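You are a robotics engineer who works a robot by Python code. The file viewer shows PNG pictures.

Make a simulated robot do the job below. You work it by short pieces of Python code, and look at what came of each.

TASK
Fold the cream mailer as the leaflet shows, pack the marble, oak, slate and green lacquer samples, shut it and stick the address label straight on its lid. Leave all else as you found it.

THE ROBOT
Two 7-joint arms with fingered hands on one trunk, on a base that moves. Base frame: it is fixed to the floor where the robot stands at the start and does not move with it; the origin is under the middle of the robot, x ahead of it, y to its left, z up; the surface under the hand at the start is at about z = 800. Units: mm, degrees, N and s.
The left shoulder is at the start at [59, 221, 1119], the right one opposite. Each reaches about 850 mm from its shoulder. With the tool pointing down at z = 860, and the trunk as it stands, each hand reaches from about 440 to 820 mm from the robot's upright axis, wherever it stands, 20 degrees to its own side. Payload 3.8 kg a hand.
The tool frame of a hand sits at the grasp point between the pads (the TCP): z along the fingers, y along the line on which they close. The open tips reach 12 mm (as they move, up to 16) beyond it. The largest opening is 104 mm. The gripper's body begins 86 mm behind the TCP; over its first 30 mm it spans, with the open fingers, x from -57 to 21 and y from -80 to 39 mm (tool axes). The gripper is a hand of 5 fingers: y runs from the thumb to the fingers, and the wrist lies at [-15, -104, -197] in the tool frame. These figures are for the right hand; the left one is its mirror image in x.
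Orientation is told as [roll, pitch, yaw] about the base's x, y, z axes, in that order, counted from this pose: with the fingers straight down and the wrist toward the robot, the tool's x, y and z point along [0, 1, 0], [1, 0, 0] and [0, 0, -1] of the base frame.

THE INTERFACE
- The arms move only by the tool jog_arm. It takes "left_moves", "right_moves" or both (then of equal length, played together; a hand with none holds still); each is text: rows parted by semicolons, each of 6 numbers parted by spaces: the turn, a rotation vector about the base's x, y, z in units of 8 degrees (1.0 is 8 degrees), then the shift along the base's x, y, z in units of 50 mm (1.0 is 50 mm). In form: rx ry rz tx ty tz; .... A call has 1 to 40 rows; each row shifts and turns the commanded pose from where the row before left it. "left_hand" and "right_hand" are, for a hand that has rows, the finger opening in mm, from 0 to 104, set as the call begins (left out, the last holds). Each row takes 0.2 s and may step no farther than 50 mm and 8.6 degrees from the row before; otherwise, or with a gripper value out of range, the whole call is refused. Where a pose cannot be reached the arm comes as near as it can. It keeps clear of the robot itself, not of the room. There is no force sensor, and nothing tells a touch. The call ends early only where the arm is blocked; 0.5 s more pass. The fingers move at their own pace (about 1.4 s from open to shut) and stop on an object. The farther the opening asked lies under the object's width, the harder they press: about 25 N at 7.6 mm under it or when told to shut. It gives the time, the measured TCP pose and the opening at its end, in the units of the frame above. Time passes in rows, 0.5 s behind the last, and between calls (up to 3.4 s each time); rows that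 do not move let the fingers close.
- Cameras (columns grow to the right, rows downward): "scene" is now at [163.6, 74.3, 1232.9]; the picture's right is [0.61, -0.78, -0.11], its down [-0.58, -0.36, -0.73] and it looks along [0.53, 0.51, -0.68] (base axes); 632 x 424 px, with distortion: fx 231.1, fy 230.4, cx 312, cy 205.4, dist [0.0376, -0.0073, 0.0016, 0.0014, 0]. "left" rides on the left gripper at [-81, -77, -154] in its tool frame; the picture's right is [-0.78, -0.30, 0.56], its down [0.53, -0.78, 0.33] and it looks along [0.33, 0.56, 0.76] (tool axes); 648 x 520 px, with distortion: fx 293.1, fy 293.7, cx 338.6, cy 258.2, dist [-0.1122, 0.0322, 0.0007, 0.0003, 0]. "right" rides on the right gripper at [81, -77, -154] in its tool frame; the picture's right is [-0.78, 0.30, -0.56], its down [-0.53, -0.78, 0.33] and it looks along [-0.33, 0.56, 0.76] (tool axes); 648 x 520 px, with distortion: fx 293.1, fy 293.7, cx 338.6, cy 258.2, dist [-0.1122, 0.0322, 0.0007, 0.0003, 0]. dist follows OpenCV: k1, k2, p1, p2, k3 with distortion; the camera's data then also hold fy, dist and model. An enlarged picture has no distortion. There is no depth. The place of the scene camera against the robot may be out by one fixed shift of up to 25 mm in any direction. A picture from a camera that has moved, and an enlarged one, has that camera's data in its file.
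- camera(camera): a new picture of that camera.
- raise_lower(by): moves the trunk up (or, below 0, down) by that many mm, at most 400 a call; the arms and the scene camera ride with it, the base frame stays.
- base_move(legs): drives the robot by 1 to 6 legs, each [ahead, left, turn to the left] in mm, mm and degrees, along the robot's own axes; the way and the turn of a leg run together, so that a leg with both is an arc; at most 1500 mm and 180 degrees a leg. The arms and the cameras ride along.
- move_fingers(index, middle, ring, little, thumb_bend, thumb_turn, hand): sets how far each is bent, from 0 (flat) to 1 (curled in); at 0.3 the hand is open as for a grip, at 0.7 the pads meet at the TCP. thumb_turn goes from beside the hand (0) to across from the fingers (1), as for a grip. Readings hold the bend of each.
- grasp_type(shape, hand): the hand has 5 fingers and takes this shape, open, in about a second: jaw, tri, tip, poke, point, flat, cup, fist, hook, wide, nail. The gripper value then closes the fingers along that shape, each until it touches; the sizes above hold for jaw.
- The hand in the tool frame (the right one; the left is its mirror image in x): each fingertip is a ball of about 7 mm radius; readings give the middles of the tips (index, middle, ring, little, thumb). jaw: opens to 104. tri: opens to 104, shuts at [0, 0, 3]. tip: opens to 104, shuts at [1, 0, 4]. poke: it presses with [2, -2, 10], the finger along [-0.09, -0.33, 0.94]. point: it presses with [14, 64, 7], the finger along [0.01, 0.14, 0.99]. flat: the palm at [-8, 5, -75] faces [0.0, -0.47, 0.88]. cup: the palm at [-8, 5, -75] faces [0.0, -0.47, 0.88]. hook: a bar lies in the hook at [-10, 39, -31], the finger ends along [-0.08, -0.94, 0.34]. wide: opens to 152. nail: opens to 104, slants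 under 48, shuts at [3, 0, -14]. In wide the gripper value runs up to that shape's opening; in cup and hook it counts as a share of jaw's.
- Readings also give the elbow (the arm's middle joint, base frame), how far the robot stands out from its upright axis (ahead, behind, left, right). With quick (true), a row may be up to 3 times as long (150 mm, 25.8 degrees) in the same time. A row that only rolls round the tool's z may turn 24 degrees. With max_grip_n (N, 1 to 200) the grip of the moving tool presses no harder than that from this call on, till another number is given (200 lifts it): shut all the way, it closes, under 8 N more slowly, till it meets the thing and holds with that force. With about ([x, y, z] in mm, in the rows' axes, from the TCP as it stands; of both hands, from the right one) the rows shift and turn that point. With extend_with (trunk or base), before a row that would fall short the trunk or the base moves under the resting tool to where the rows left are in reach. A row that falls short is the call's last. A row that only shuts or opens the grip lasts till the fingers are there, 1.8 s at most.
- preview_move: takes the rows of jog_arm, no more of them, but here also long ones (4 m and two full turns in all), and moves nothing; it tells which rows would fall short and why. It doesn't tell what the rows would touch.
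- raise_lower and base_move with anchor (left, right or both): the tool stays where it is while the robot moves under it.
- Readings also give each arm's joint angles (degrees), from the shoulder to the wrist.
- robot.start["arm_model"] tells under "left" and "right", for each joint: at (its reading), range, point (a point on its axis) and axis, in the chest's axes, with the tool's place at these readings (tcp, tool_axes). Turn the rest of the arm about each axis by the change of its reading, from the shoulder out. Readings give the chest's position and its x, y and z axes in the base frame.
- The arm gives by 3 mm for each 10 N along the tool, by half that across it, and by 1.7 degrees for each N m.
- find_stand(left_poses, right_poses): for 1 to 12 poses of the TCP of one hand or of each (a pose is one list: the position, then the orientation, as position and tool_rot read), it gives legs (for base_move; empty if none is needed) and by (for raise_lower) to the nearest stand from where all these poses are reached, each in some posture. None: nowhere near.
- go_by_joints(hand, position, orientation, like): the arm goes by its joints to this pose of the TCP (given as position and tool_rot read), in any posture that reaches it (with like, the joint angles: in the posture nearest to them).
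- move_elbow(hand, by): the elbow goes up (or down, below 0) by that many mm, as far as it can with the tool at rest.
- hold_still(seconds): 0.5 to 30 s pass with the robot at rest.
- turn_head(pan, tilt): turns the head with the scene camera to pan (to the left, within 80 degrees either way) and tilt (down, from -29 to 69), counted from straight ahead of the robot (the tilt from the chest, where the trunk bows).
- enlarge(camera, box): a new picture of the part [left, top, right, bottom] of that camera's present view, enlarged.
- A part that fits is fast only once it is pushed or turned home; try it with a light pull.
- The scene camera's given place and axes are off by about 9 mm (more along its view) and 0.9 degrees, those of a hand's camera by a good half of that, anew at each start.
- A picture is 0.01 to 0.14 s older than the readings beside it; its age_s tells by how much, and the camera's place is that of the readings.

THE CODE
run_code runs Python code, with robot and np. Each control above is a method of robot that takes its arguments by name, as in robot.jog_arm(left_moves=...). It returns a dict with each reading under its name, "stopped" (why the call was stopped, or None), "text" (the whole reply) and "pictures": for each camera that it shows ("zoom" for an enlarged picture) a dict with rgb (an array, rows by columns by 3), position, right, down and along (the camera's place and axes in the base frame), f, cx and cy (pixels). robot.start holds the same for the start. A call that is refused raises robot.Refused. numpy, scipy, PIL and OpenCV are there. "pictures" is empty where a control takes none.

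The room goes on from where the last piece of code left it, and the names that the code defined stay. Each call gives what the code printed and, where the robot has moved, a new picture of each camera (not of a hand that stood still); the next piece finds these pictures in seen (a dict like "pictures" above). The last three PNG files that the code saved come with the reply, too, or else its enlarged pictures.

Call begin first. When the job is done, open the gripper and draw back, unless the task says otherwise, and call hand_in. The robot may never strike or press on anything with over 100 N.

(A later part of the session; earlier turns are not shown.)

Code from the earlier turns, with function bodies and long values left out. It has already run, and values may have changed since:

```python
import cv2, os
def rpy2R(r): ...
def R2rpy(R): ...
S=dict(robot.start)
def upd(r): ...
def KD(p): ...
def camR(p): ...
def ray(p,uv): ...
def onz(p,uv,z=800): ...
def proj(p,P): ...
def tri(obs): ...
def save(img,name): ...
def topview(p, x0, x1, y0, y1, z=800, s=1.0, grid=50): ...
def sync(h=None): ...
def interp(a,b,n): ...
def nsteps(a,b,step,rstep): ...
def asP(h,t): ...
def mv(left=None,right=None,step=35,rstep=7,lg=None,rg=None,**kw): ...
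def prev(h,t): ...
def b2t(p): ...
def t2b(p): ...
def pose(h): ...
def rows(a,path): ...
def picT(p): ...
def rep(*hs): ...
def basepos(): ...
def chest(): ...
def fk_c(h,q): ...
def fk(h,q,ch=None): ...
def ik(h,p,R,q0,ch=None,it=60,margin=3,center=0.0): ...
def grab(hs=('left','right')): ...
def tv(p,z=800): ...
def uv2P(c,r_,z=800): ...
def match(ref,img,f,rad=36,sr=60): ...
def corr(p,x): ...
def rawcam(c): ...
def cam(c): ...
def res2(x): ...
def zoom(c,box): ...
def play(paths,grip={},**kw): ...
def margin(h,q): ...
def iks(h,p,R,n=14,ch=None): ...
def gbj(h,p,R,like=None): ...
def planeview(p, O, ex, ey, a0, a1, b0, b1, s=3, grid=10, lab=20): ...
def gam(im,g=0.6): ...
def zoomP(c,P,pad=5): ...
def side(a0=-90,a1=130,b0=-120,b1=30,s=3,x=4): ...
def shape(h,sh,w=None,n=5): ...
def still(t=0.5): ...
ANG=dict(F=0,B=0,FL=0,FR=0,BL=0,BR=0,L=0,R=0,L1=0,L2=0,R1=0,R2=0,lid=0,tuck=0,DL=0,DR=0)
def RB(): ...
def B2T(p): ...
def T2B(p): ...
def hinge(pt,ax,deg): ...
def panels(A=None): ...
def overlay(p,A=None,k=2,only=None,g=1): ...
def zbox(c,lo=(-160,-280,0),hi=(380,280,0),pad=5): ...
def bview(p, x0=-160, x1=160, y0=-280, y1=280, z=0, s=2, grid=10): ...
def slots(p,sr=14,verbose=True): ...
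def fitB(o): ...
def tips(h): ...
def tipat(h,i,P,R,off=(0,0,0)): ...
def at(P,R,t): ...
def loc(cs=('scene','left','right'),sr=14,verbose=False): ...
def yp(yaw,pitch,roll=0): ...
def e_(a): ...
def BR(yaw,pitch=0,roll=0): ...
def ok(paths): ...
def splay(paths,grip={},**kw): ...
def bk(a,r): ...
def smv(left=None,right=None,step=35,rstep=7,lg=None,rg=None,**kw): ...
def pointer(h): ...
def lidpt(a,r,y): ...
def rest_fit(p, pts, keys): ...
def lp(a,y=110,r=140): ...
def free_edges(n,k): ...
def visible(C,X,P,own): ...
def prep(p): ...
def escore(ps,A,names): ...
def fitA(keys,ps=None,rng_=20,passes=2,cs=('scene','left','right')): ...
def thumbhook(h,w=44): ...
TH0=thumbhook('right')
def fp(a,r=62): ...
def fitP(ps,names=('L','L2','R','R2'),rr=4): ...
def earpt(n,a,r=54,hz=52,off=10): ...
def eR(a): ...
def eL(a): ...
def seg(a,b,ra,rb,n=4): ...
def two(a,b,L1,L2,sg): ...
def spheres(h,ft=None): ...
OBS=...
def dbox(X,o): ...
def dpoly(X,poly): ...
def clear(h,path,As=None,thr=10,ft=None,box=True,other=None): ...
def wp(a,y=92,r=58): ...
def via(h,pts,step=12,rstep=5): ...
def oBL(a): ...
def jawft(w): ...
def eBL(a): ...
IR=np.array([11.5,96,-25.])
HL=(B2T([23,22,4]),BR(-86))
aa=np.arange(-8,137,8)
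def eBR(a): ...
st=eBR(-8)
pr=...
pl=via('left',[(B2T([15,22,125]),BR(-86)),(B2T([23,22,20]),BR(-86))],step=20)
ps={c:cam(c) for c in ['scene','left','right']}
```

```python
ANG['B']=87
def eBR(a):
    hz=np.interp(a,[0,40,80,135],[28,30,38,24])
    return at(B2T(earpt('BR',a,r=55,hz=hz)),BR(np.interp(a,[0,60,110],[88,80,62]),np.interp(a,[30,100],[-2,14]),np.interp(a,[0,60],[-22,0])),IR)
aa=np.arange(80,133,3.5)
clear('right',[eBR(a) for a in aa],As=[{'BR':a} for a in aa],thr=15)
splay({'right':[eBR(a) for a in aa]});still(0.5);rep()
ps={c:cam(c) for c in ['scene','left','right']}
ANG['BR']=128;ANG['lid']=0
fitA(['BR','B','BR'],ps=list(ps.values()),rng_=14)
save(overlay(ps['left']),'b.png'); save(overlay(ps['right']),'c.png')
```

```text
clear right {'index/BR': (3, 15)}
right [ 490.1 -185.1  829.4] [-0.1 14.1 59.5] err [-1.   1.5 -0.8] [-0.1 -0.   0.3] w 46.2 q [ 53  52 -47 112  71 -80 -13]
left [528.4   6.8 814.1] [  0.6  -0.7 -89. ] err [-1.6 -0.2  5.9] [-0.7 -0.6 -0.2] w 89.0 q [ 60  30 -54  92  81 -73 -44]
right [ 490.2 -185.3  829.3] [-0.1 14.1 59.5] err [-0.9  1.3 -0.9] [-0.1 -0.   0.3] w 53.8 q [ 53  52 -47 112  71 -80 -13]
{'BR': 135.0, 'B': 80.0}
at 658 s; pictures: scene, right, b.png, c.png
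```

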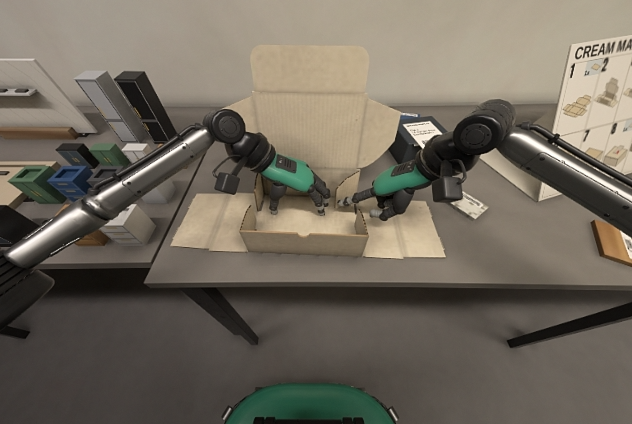

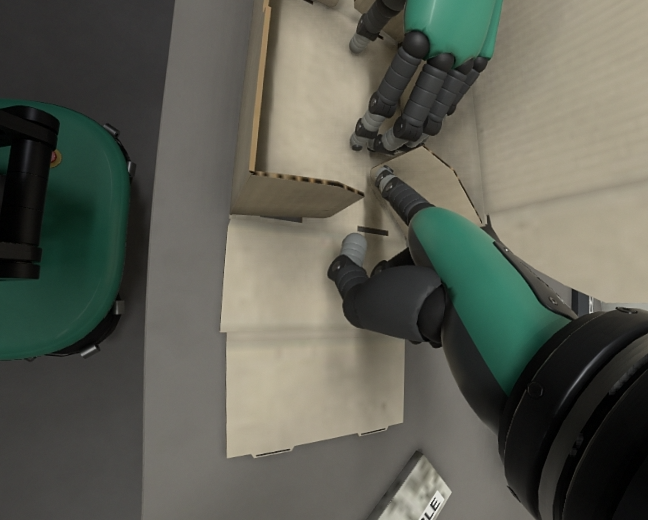

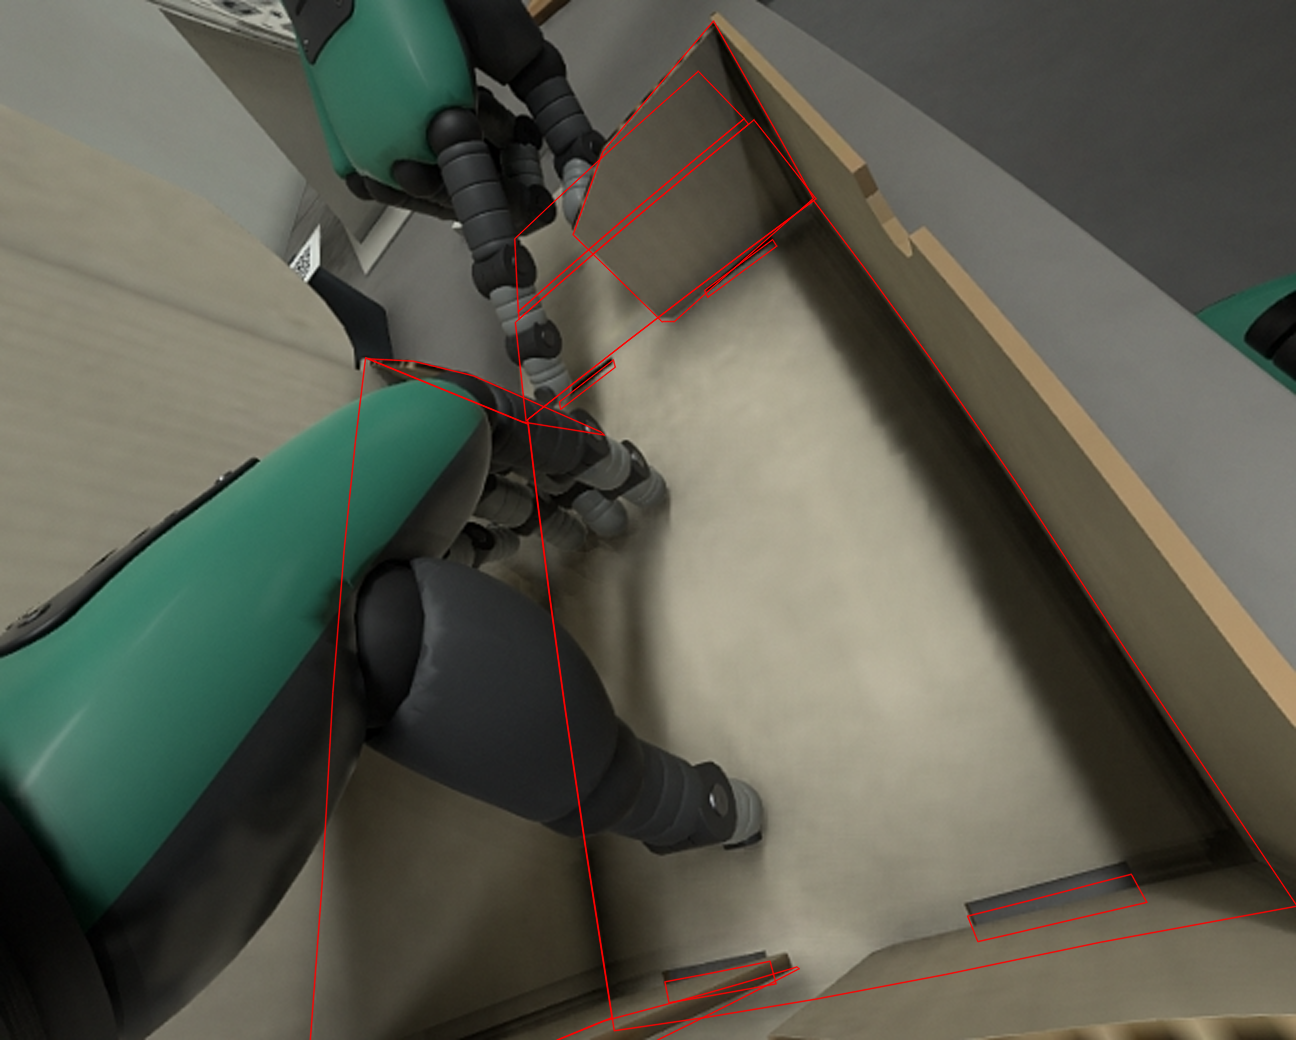

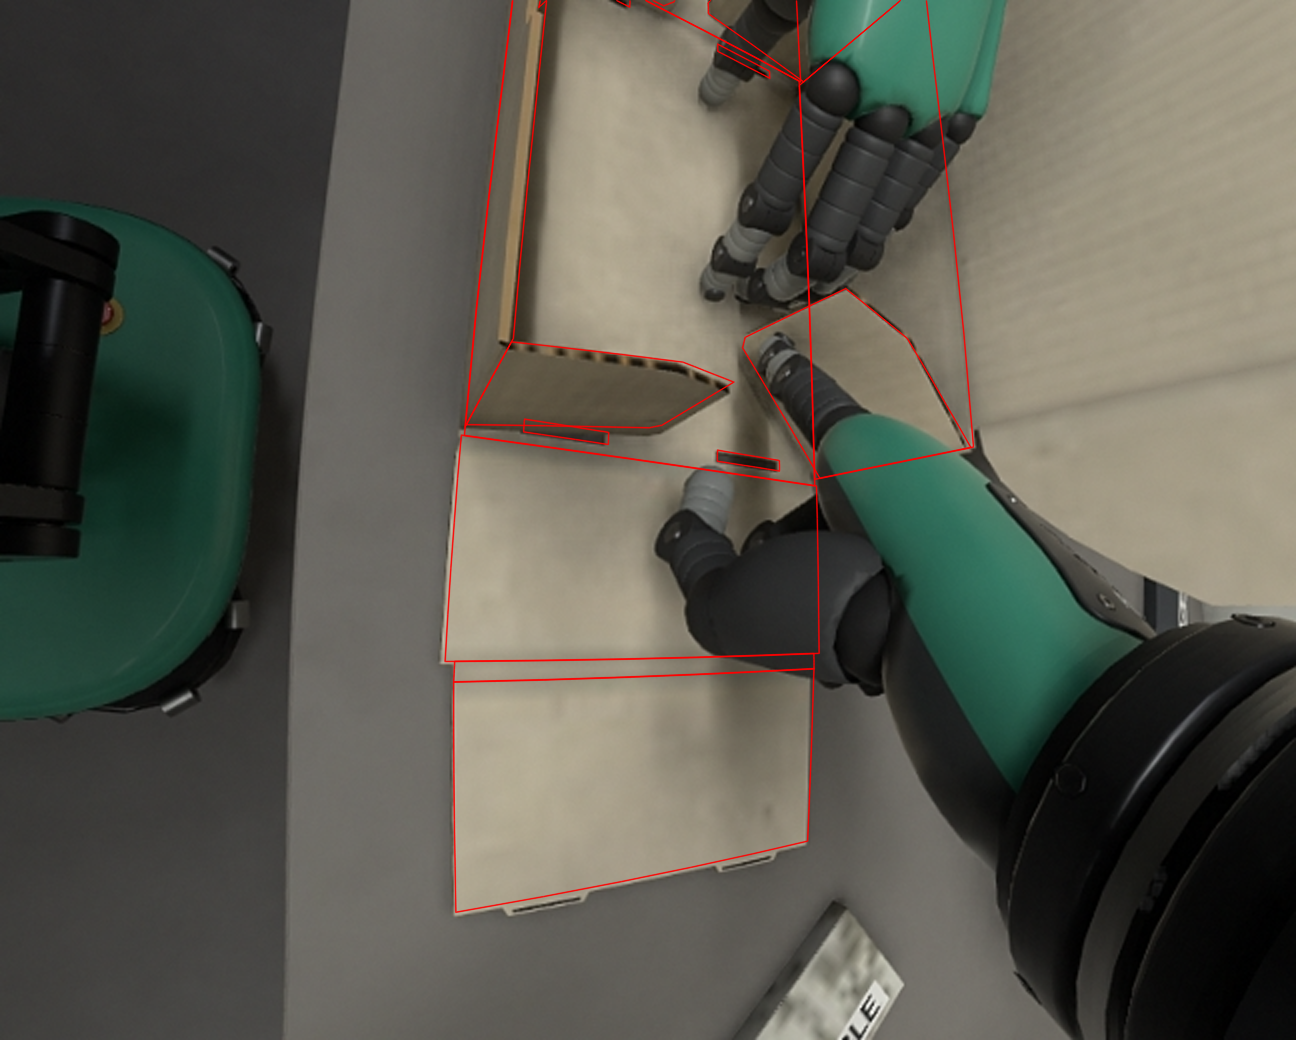

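```python
ANG['B']=87
splay({'right':[eBR(a) for a in np.arange(127,68,-5)]});still(0.5);rep('right')
ps={c:cam(c) for c in ['scene','left','right']}
ANG['BR']=97;ANG['lid']=-1;ANG['B']=82
fitA(['BR','B','BR','FR','BL','FL','F'],ps=list(ps.values()),rng_=10)
save(overlay(ps['scene']),'a.png');save(overlay(ps['left']),'b.png'); save(overlay(ps['right']),'c.png')
```

```text
right [ 510.6 -248.9  829.8] [-0.1  7.6 73. ] err [ 0.7  0.2 -1.2] [-0.  -0.1  0.1] w 51.0 q [ 49  59 -40 103  87 -76 -42]
right [ 510.6 -248.9  829.7] [-0.1  7.8 73.2] err [ 0.7  0.2 -1.3] [-0.2 -0.   0.3] w 51.0 q [ 49  59 -40 103  87 -76 -42]
{'BR': 93.0, 'B': 79.0, 'FR': 96.0, 'BL': 101.0, 'FL': 94.0, 'F': 90.0}
at 662 s; pictures: scene, right, a.png, b.png, c.png
```

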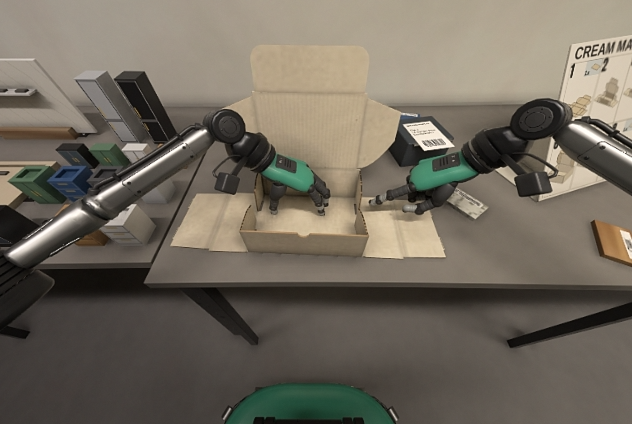

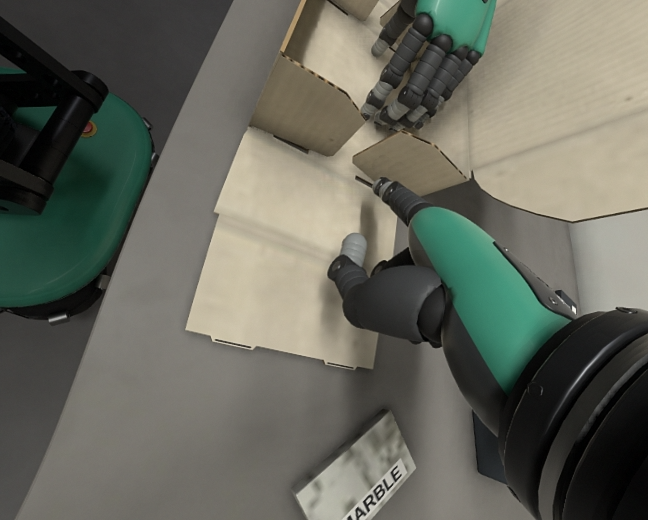

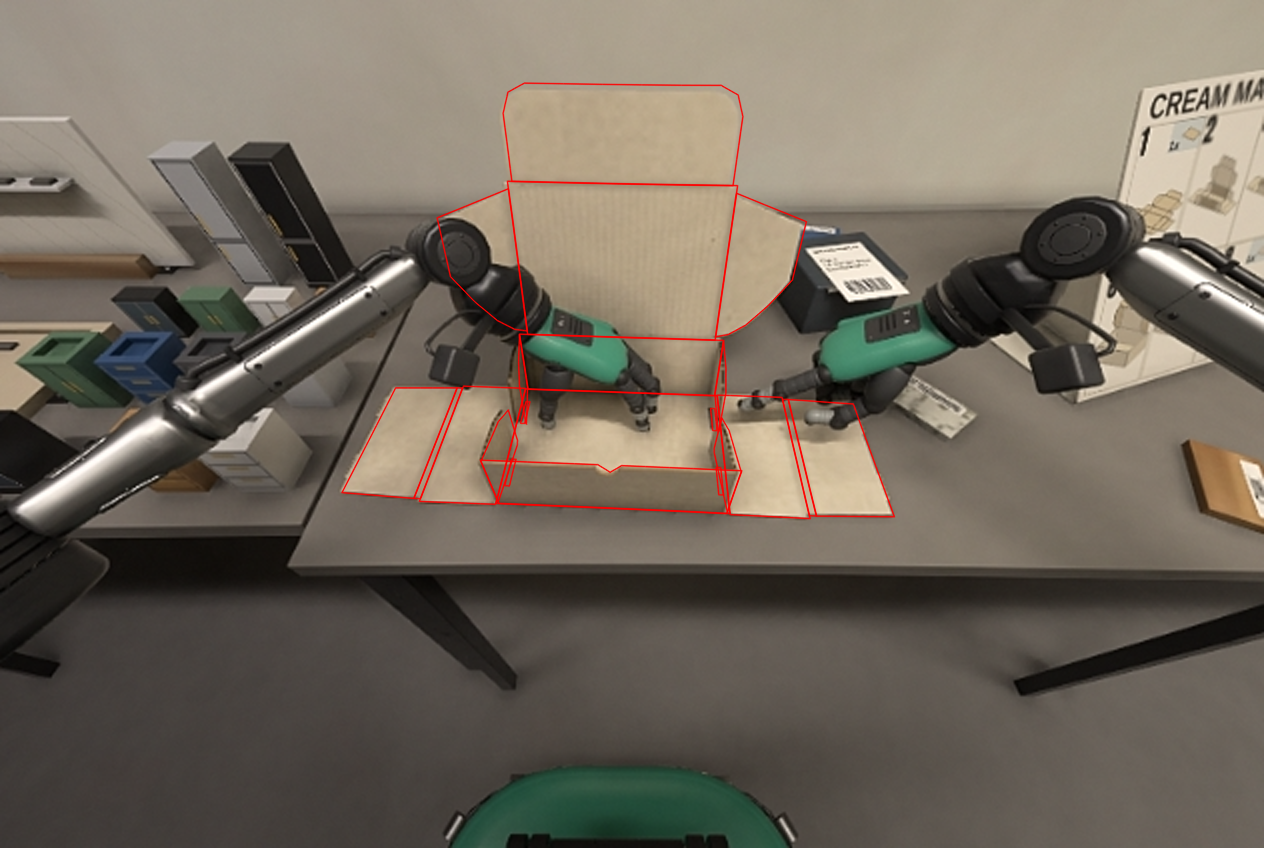

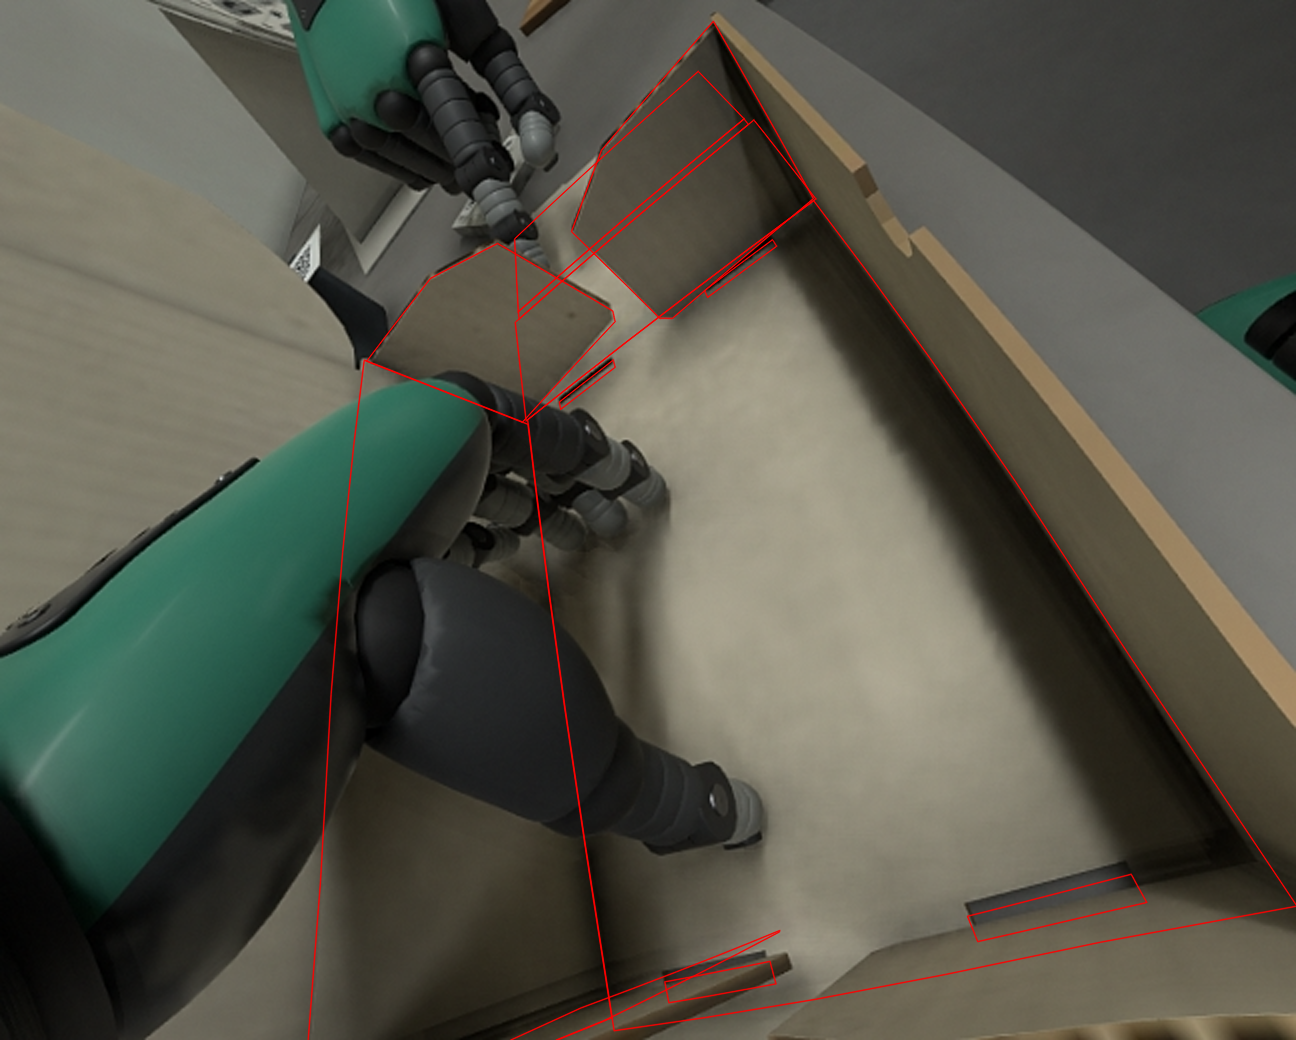

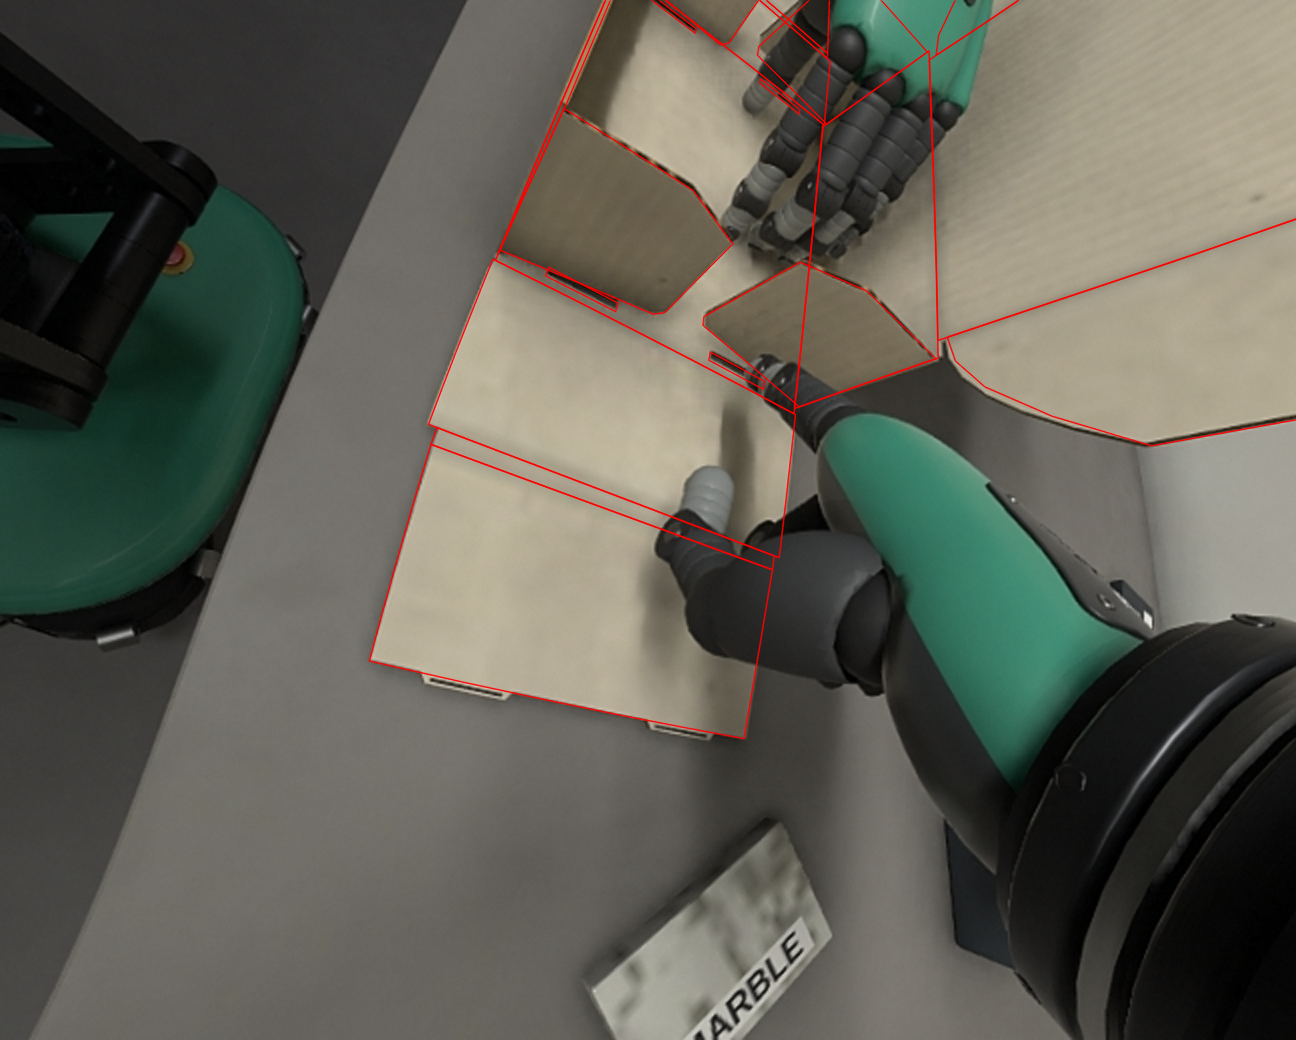

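```python
ANG.update(BL=95,FL=90)
z=zoomP('right',B2T([(-70,-245,0),(-70,-285,0),(-10,-245,0),(-10,-285,0)]));save(z['rgb'],'a.png')
save(bview(ps['right'],x0=-110,x1=160,y0=-420,y1=-90,z=0,s=3),'b.png')
print(TH0)
```

```text
[  1.3 -30.  -15.5]
at 662 s; pictures: a.png, b.png
```

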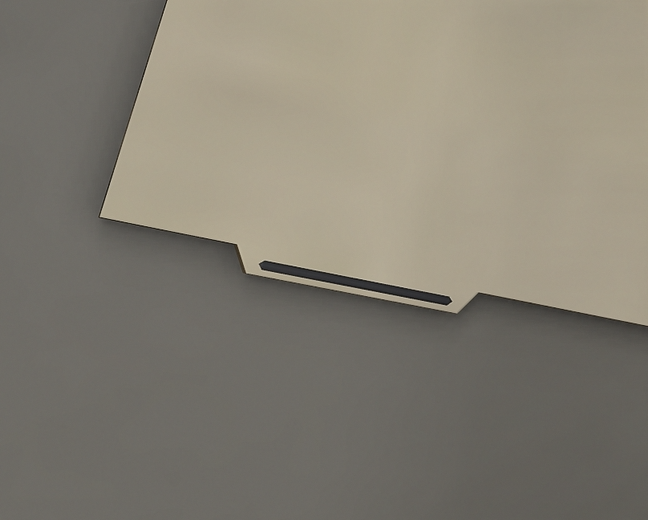

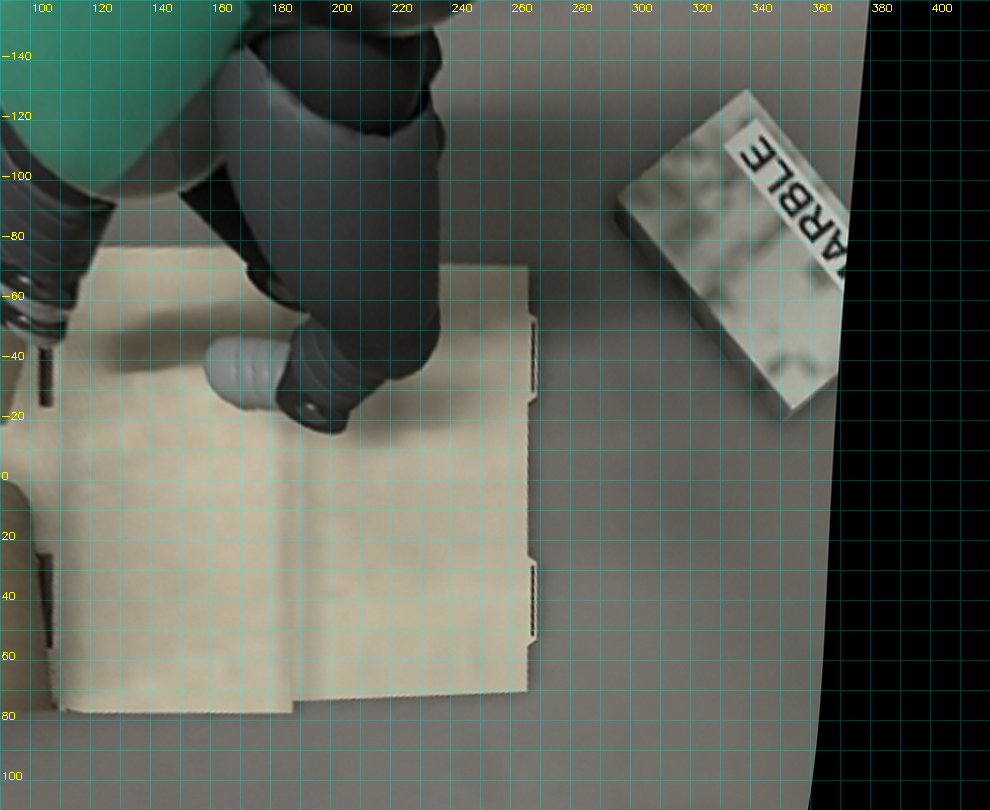

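```python
smv(right=(B2T([0,-262,70]),BR(88,0)),step=15)
THR=thumbhook('right')
OBS['marble']=(list(B2T([72,-342,3])),[41,27,7],-2.8-40)
def thp(s,y,z,pitch,x=0,T=None):
    return at(B2T([x,s*y,z]),BR(-90*s,pitch),T if T is not None else (THR if s<0 else THL))
pth=via('right',[thp(-1,284,30,-1),thp(-1,284,9,-1)],step=10)
clear('right',pth,thr=15)
splay({'right':pth});still(0.6);rep()
print(T2B(tips('right')).round(1))
ps={c:cam(c) for c in ['scene','left','right']}
z=zoomP('right',B2T([(-45,-245,0),(-45,-310,0),(45,-245,0),(45,-310,0)]));save(overlay(z,k=1,only=['R2']),'a.png')
```

```text
right [ 493.3 -274.   873.9] [-0.3 -0.1 85.3] err [ 0.2  1.5 -0.3] [ 0.1 -0.3  0.1] w 51.0 q [ 47  64 -33 101 103 -82 -60]
[[5.6, -9.0, -54.1], [-8.9, -3.9, -46.9], [-24.9, -6.5, -55.8], [-37.3, -7.7, -60.7], [0.7, -29.1, -15.2]] [0.97, 0.93, 0.95, 0.96, 0.4, 1.0]
clear right {'thumb/table': (5, 8), 'thumb/R2': (11, 8), 'index/R2': (15, 8), 'middle/R2': (15, 8), 'ring/R2': (15, 8)}
right [ 495.3 -269.3  796.1] [-0.1 -0.7 87.3] err [ 1.1 -1.1 -2.4] [-0.3 -0.1  0.1] w 34.6 q [ 42  60 -36  96  99 -76 -68]
left [528.4   6.9 814. ] [  0.6  -0.7 -89. ] err [-1.6 -0.1  5.8] [-0.7 -0.6 -0.2] w 89.5 q [ 60  30 -54  92  81 -73 -44]
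right [ 495.2 -269.2  796.3] [-0.1 -0.7 87.3] err [ 1.  -0.9 -2.2] [-0.3 -0.1  0.1] w 34.6 q [ 42  60 -36  96  99 -76 -68]
[[  -4.3 -261.8   50.2]
 [  10.6 -260.    39. ]
 [  26.5 -262.6   47.9]
 [  38.9 -263.9   52.8]
 [   1.1 -284.8    7. ]]
at 671 s; pictures: scene, right, a.png
```

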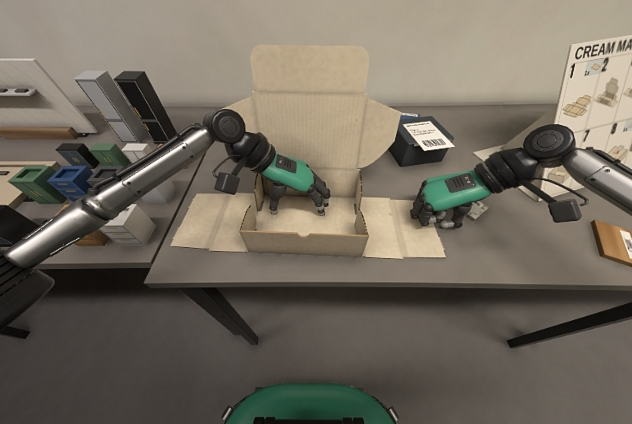

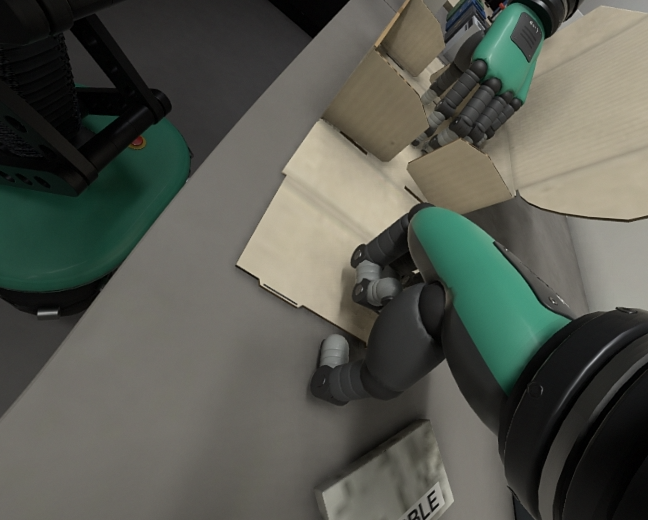

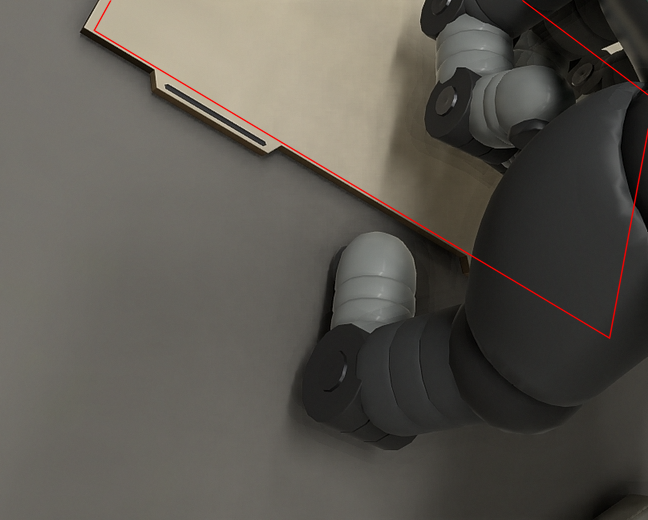

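```python
THR=np.array([0.7,-29.3,-15.2])
splay({'right':[thp(-1,283,z,-1) for z in (8,7,6,5,4.5)]});still(0.5);rep('right');print(T2B(tips('right'))[4].round(1),S['right_fingertips'][4])
splay({'right':[thp(-1,y,4.5,-1) for y in np.arange(281,267.9,-1.0)]});still(0.5);rep();print(T2B(tips('right'))[4].round(1),S['right_fingertips'][4])
z=zoomP('right',B2T([(-45,-245,0),(-45,-310,0),(45,-245,0),(45,-310,0)]));save(overlay(z,k=1,only=['R2']),'a.png')
```

```text
right [ 494.1 -265.   793.3] [-0.1 -0.7 87.3] err [-0.1  2.  -0.7] [-0.3 -0.1  0.1] w 34.6 q [ 41  60 -36  96  99 -76 -68]
right [ 493.9 -265.3  793.1] [-0.1 -0.6 87.3] err [-0.3  1.8 -0.9] [-0.4 -0.1  0.1] w 34.3 q [ 41  60 -36  96  99 -76 -68]
[  -0.4 -280.9    3.8] [0.7, -29.1, -15.2]
right [ 495.6 -252.3  795.2] [-0.1 -0.9 87.2] err [ 0.6 -0.3  1.2] [-0.1 -0.1  0. ] w 35.5 q [ 43  59 -38  97  98 -75 -66]
left [529.    6.5 814.1] [  0.6  -0.7 -89. ] err [-1.  -0.5  5.9] [-0.7 -0.6 -0.2] w 89.3 q [ 60  31 -54  92  81 -73 -44]
right [ 495.7 -252.4  795.2] [-0.2 -0.9 87.2] err [ 0.7 -0.3  1.2] [-0.1 -0.2  0. ] w 35.5 q [ 43  59 -38  97  98 -75 -66]
[  -0.8 -271.4    4.6] [2.2, -32.5, -14.1]
at 676 s; pictures: scene, right, a.png
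```

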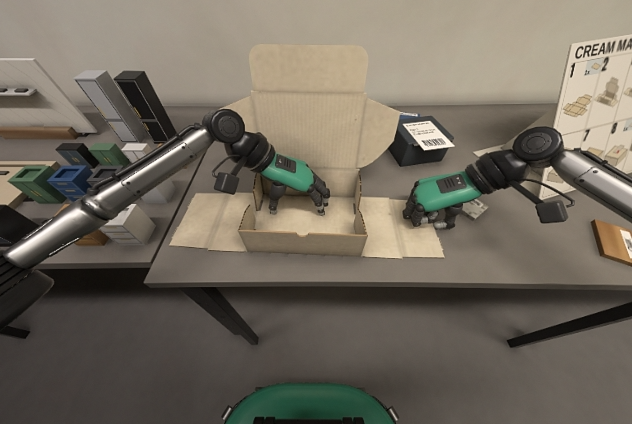

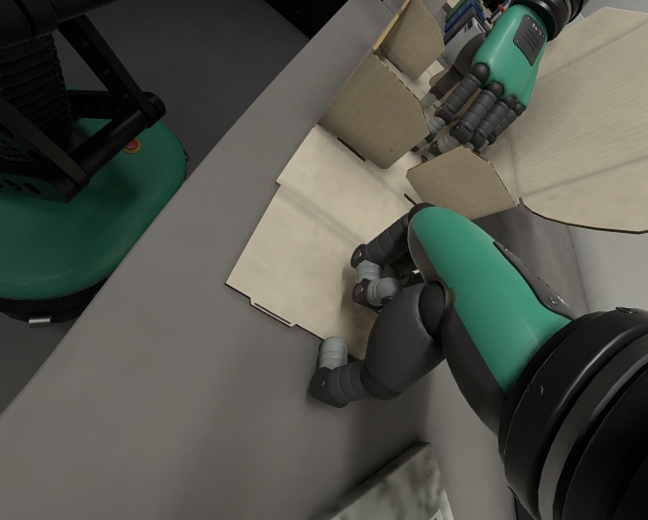

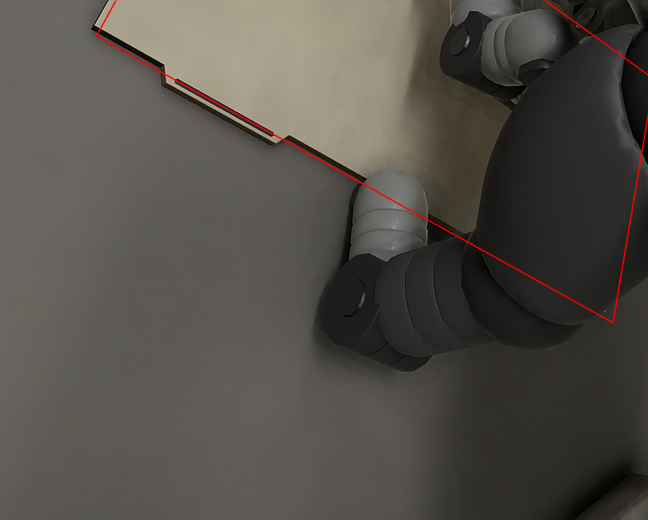

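```python
def chain(th,ph):
    # returns 2D (y outward positive, z) of wall top, strip end, flap tip on the inner (top) surface
    t=np.radians(th);d=lambda a:np.array([np.cos(a),np.sin(a)])
    p1=np.array([113,0])+74.5*d(t);p2=p1+6.5*d(t+np.radians(ph/2));p3=p2+72*d(t+np.radians(ph));return p1,p2,p3
def nailp(s,th,ph,pitch,press=2.0,x=0):
    e=chain(th,ph)[2];a=np.radians(pitch)
    fw=np.array([-np.cos(a),np.sin(a)]);up=np.array([np.sin(a),np.cos(a)])
    b=e-press*fw+4.5*up
    return thp(s,b[0],b[1],pitch,x)
def sched(u):
    th=np.interp(u,[0,5,15,30,50,70,85,100],[0,0,3,15,31,45,54,56]);ph=np.interp(u,[0,5,15,30,50,70,85,100],[0,10,23,30,38,48,60,85])
    return th,ph,np.interp(u,[0,5,30,70,100],[-1,0,14,32,36])
us=list(np.arange(0.4,4.1,0.4))+list(np.arange(5,16,1.0))
splay({'right':[nailp(-1,*sched(u)) for u in us]});still(0.5);rep();print(T2B(tips('right'))[4].round(1),S['right_fingertips'][4])
th,ph,_=sched(15);ANG.update(R=th,R1=ph/2,R2=ph/2)
ps={c:cam(c) for c in ['scene','left','right']}
save(overlay(ps['scene'])[250:600,600:1100],'a.png');save(overlay(ps['right']),'b.png')
```

```text
right [ 494.3 -247.8  825.7] [-0.1  5.7 87.1] err [-1.  -1.  -1.9] [-0.1 -0.1 -0.1] w 35.8 q [ 49  58 -40 102  93 -80 -57]
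left [529.2   6.7 814. ] [  0.6  -0.7 -88.9] err [-0.8 -0.3  5.8] [-0.7 -0.6 -0.1] w 89.2 q [ 60  31 -54  92  81 -73 -44]
right [ 494.3 -247.8  825.7] [-0.1  5.7 87.1] err [-1.  -1.  -1.9] [-0.1 -0.1 -0.1] w 35.8 q [ 49  58 -40 102  93 -80 -57]
[  -2.5 -265.1   38.8] [2.2, -32.5, -14.1]
at 682 s; pictures: scene, right, a.png, b.png
```

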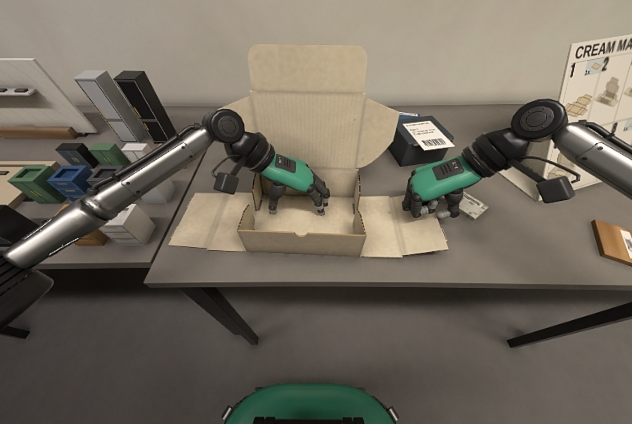

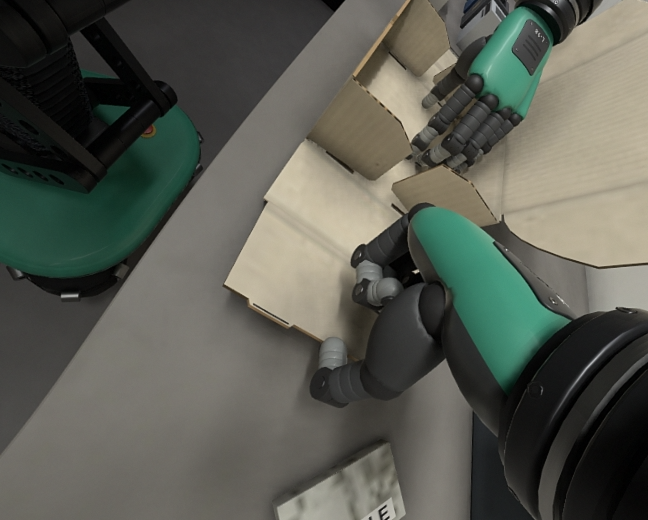

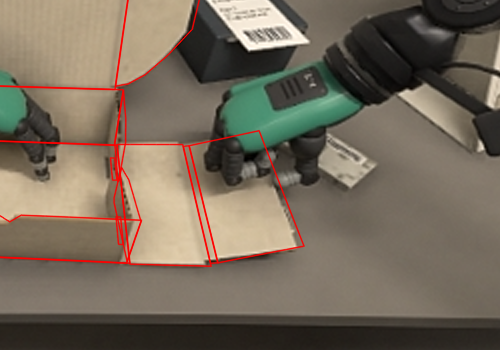

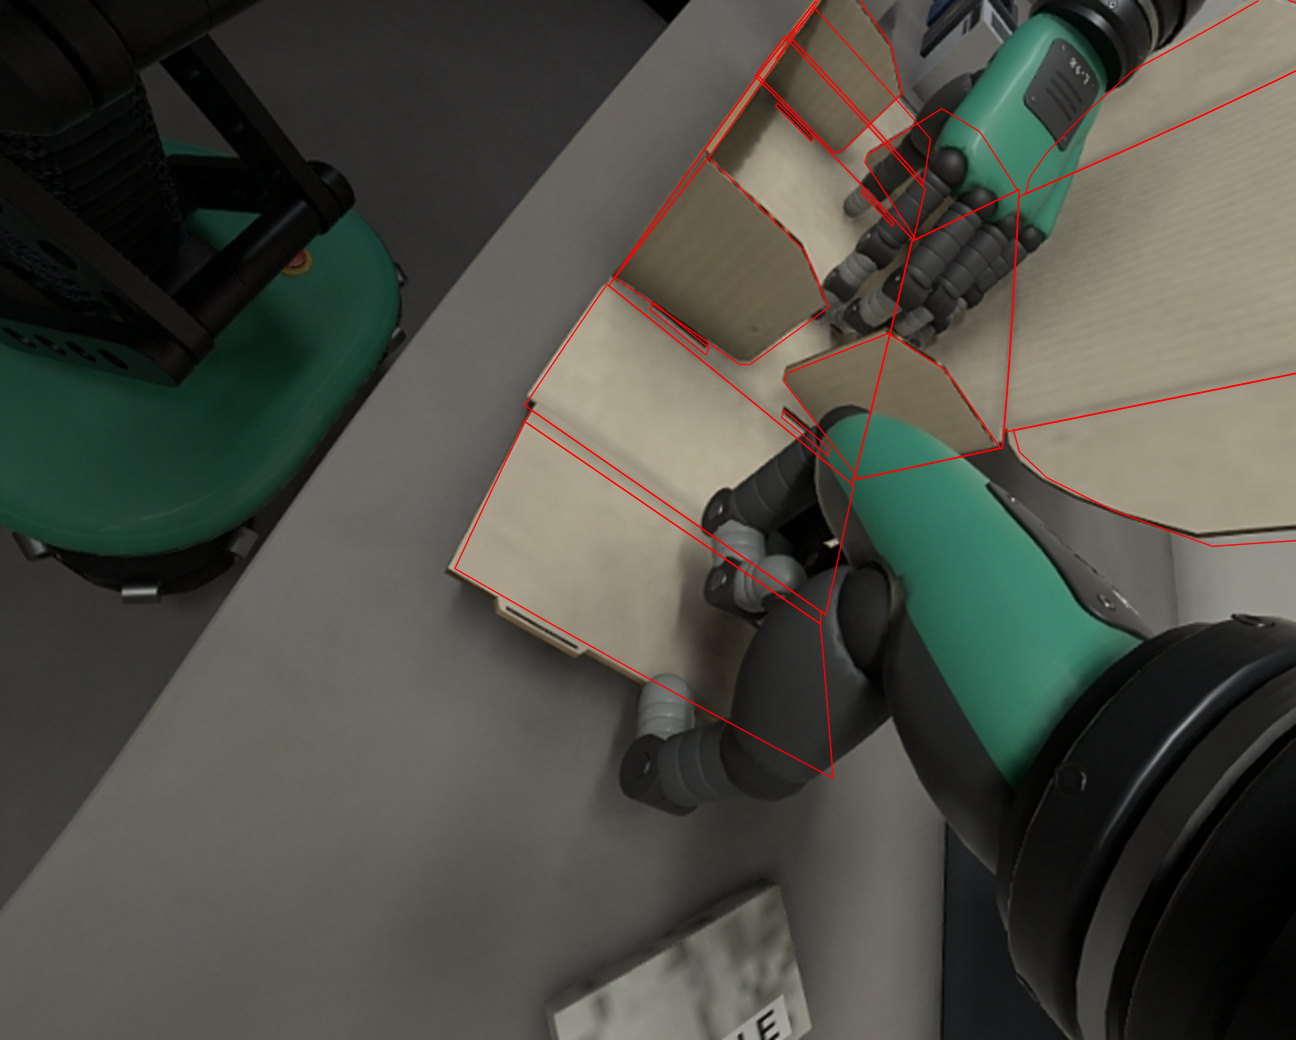

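```python
fitP([prep(p) for p in ps.values()],names=('L','L2','F','R','FR','BR'))
fitA(['R','R2'],ps=list(ps.values()),rng_=6)
print(ANG)
us=np.arange(17,51,1.5)
pth=[nailp(-1,*sched(u),press=3) for u in us]
splay({'right':pth});still(0.5);rep();print(T2B(tips('right'))[4].round(1),S['right_fingertips'][4])
th,ph,_=sched(50);ANG.update(R=th,R1=ph/2,R2=ph/2)
ps={c:cam(c) for c in ['scene','left','right']}
save(overlay(ps['scene'])[250:600,600:1100],'a.png');save(overlay(ps['right']),'b.png')
```

```text
box {'x': 506.9, 'y': -9.6, 'a': -3.3, 'z': 804.2}
{'R': 3.0, 'R2': 11.0}
{'F': np.float64(90.0), 'B': np.float64(79.0), 'FL': 90, 'FR': np.float64(96.0), 'BL': 95, 'BR': np.float64(93.0), 'L': 0, 'R': np.float64(3.0), 'L1': 0, 'L2': 0, 'R1': np.float64(11.0), 'R2': np.float64(11.0), 'lid': np.float64(-2.4), 'tuck': 0, 'DL': np.float64(12.0), 'DR': np.float64(-1.0)}
right [ 496.  -197.7  891.1] [-0.4 23.1 86.5] err [-0.7  2.  -1.2] [-0.1 -0.4 -0. ] w 34.0 q [ 66  46 -49 106  79 -99 -37]
left [529.4   7.3 813.3] [  0.6  -0.8 -89. ] err [-0.6  0.3  5.1] [-0.8 -0.6 -0.2] w 89.2 q [ 60  31 -54  92  81 -73 -44]
right [ 495.9 -197.6  891.1] [-0.4 23.1 86.5] err [-0.8  2.1 -1.2] [-0.1 -0.4 -0. ] w 34.0 q [ 66  46 -49 106  79 -99 -37]
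[  -0.6 -210.5  111.7] [0.2, -30.1, -14.1]
at 687 s; pictures: scene, right, a.png, b.png
```

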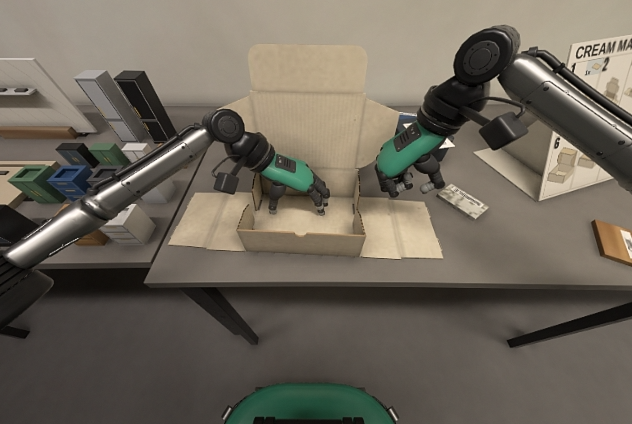

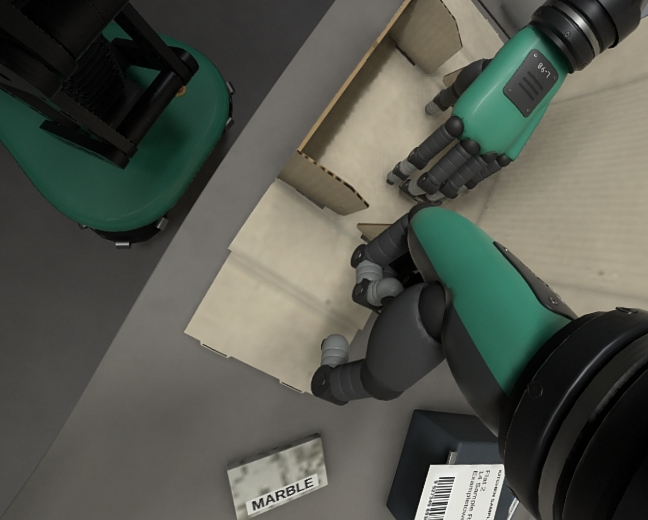

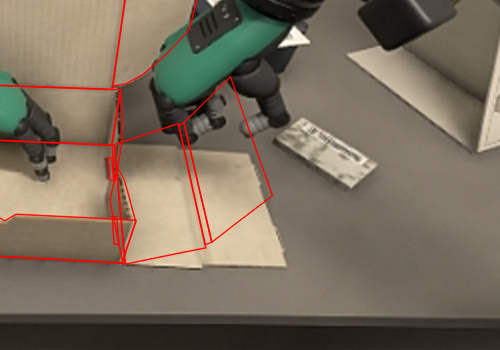

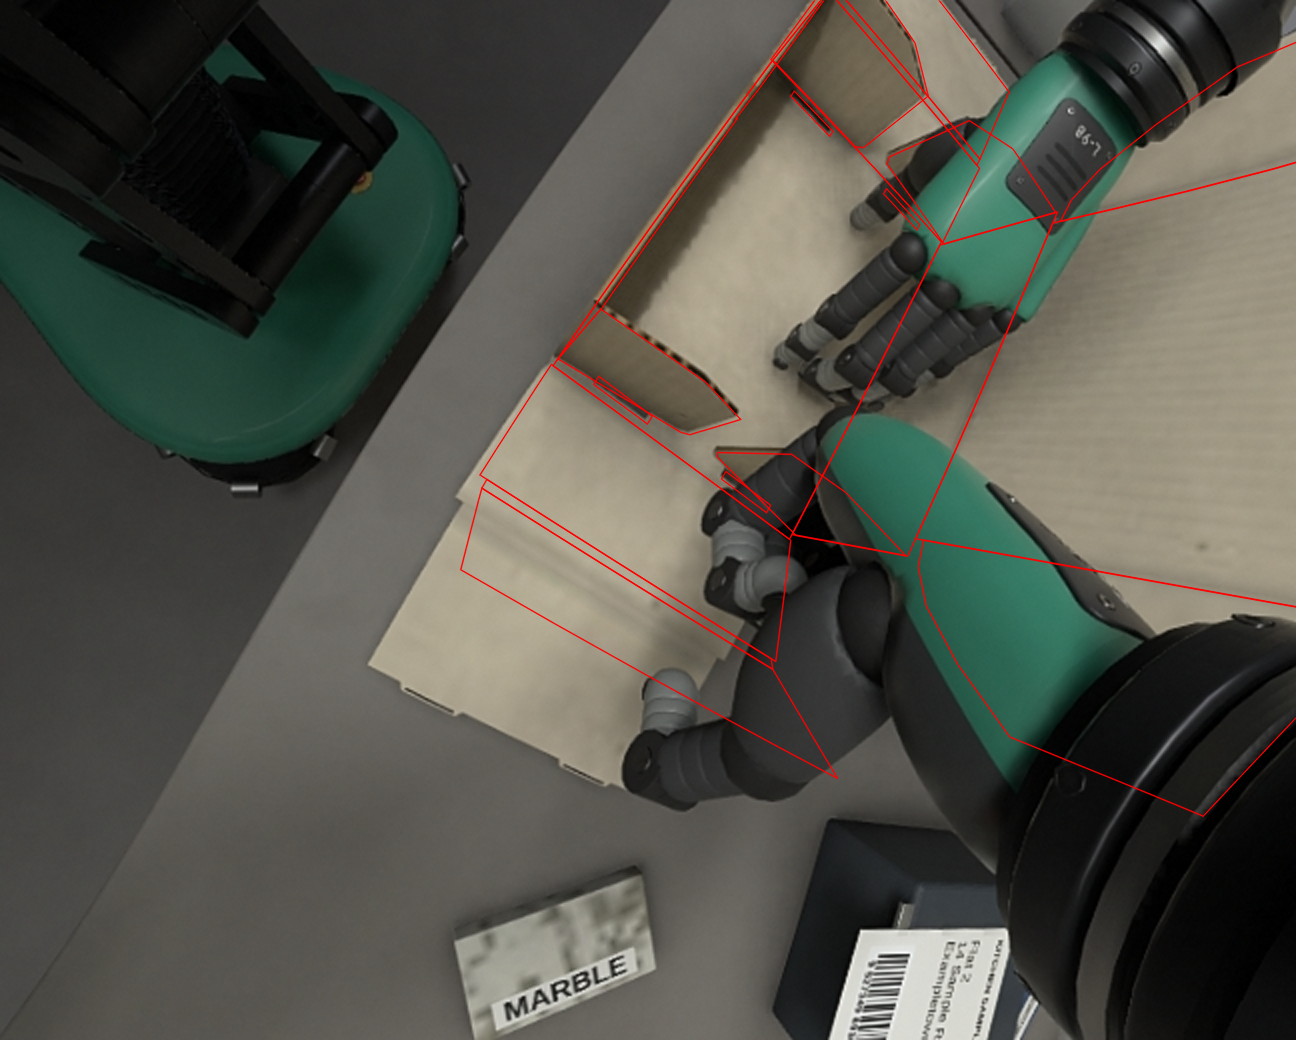

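```python
ANG.update(R=3,R1=2,R2=2)
fitA(['R','R2','R','R2'],ps=list(ps.values()),rng_=8)
print(chain(ANG['R'],ANG['R1']+ANG['R2']))
z=zoomP('scene',B2T([(-90,-100,0),(-90,-290,0),(90,-100,40),(90,-290,40)]));save(overlay(z,k=1,only=['R','R1','R2']),'a.png');save(z['rgb'],'b.png')
```

```text
{'R': -1.0, 'R2': 1.5}
(array([187.5,  -1.3]), array([194. ,  -1.2]), array([265.9,   1.3]))
at 687 s; pictures: a.png, b.png
```

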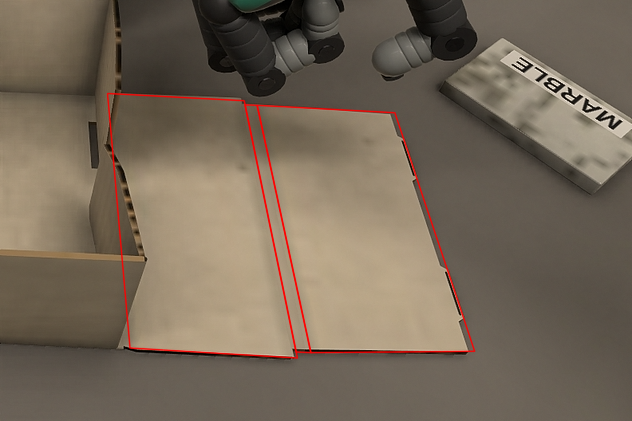

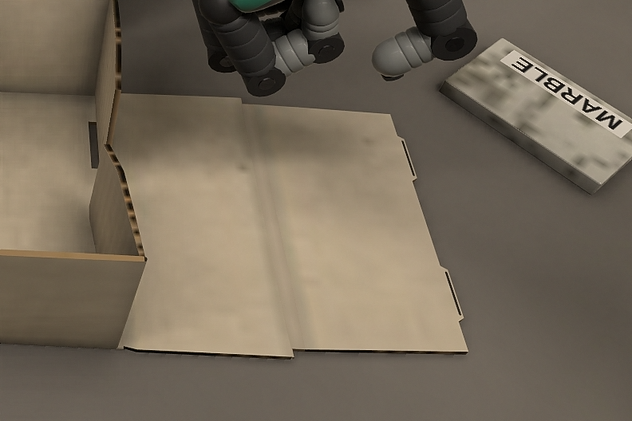

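```python
t=tips('right')[4]
def mark(z,P,col=(255,0,0)):
    im=gam(z['rgb'],0.7).copy()
    for uv in proj(z,np.atleast_2d(P)): cv2.circle(im,tuple(np.int32(uv)),2,col,-1)
    return im
p,R=pose('right')
g=[t+R@np.array([0,a,b]) for a in (-10,-5,0,5,10) for b in (-10,-5,0,5,10)]
box=[t+np.array([0,a,b]) for a in(-35,35) for b in(-25,25)]
z=zoomP('scene',box);save(mark(z,g),'a.png')
z=zoomP('left',box);save(mark(z,g),'b.png')
z=zoomP('right',box);save(mark(z,g),'c.png')
```

```text
at 687 s; pictures: a.png, b.png, c.png
```

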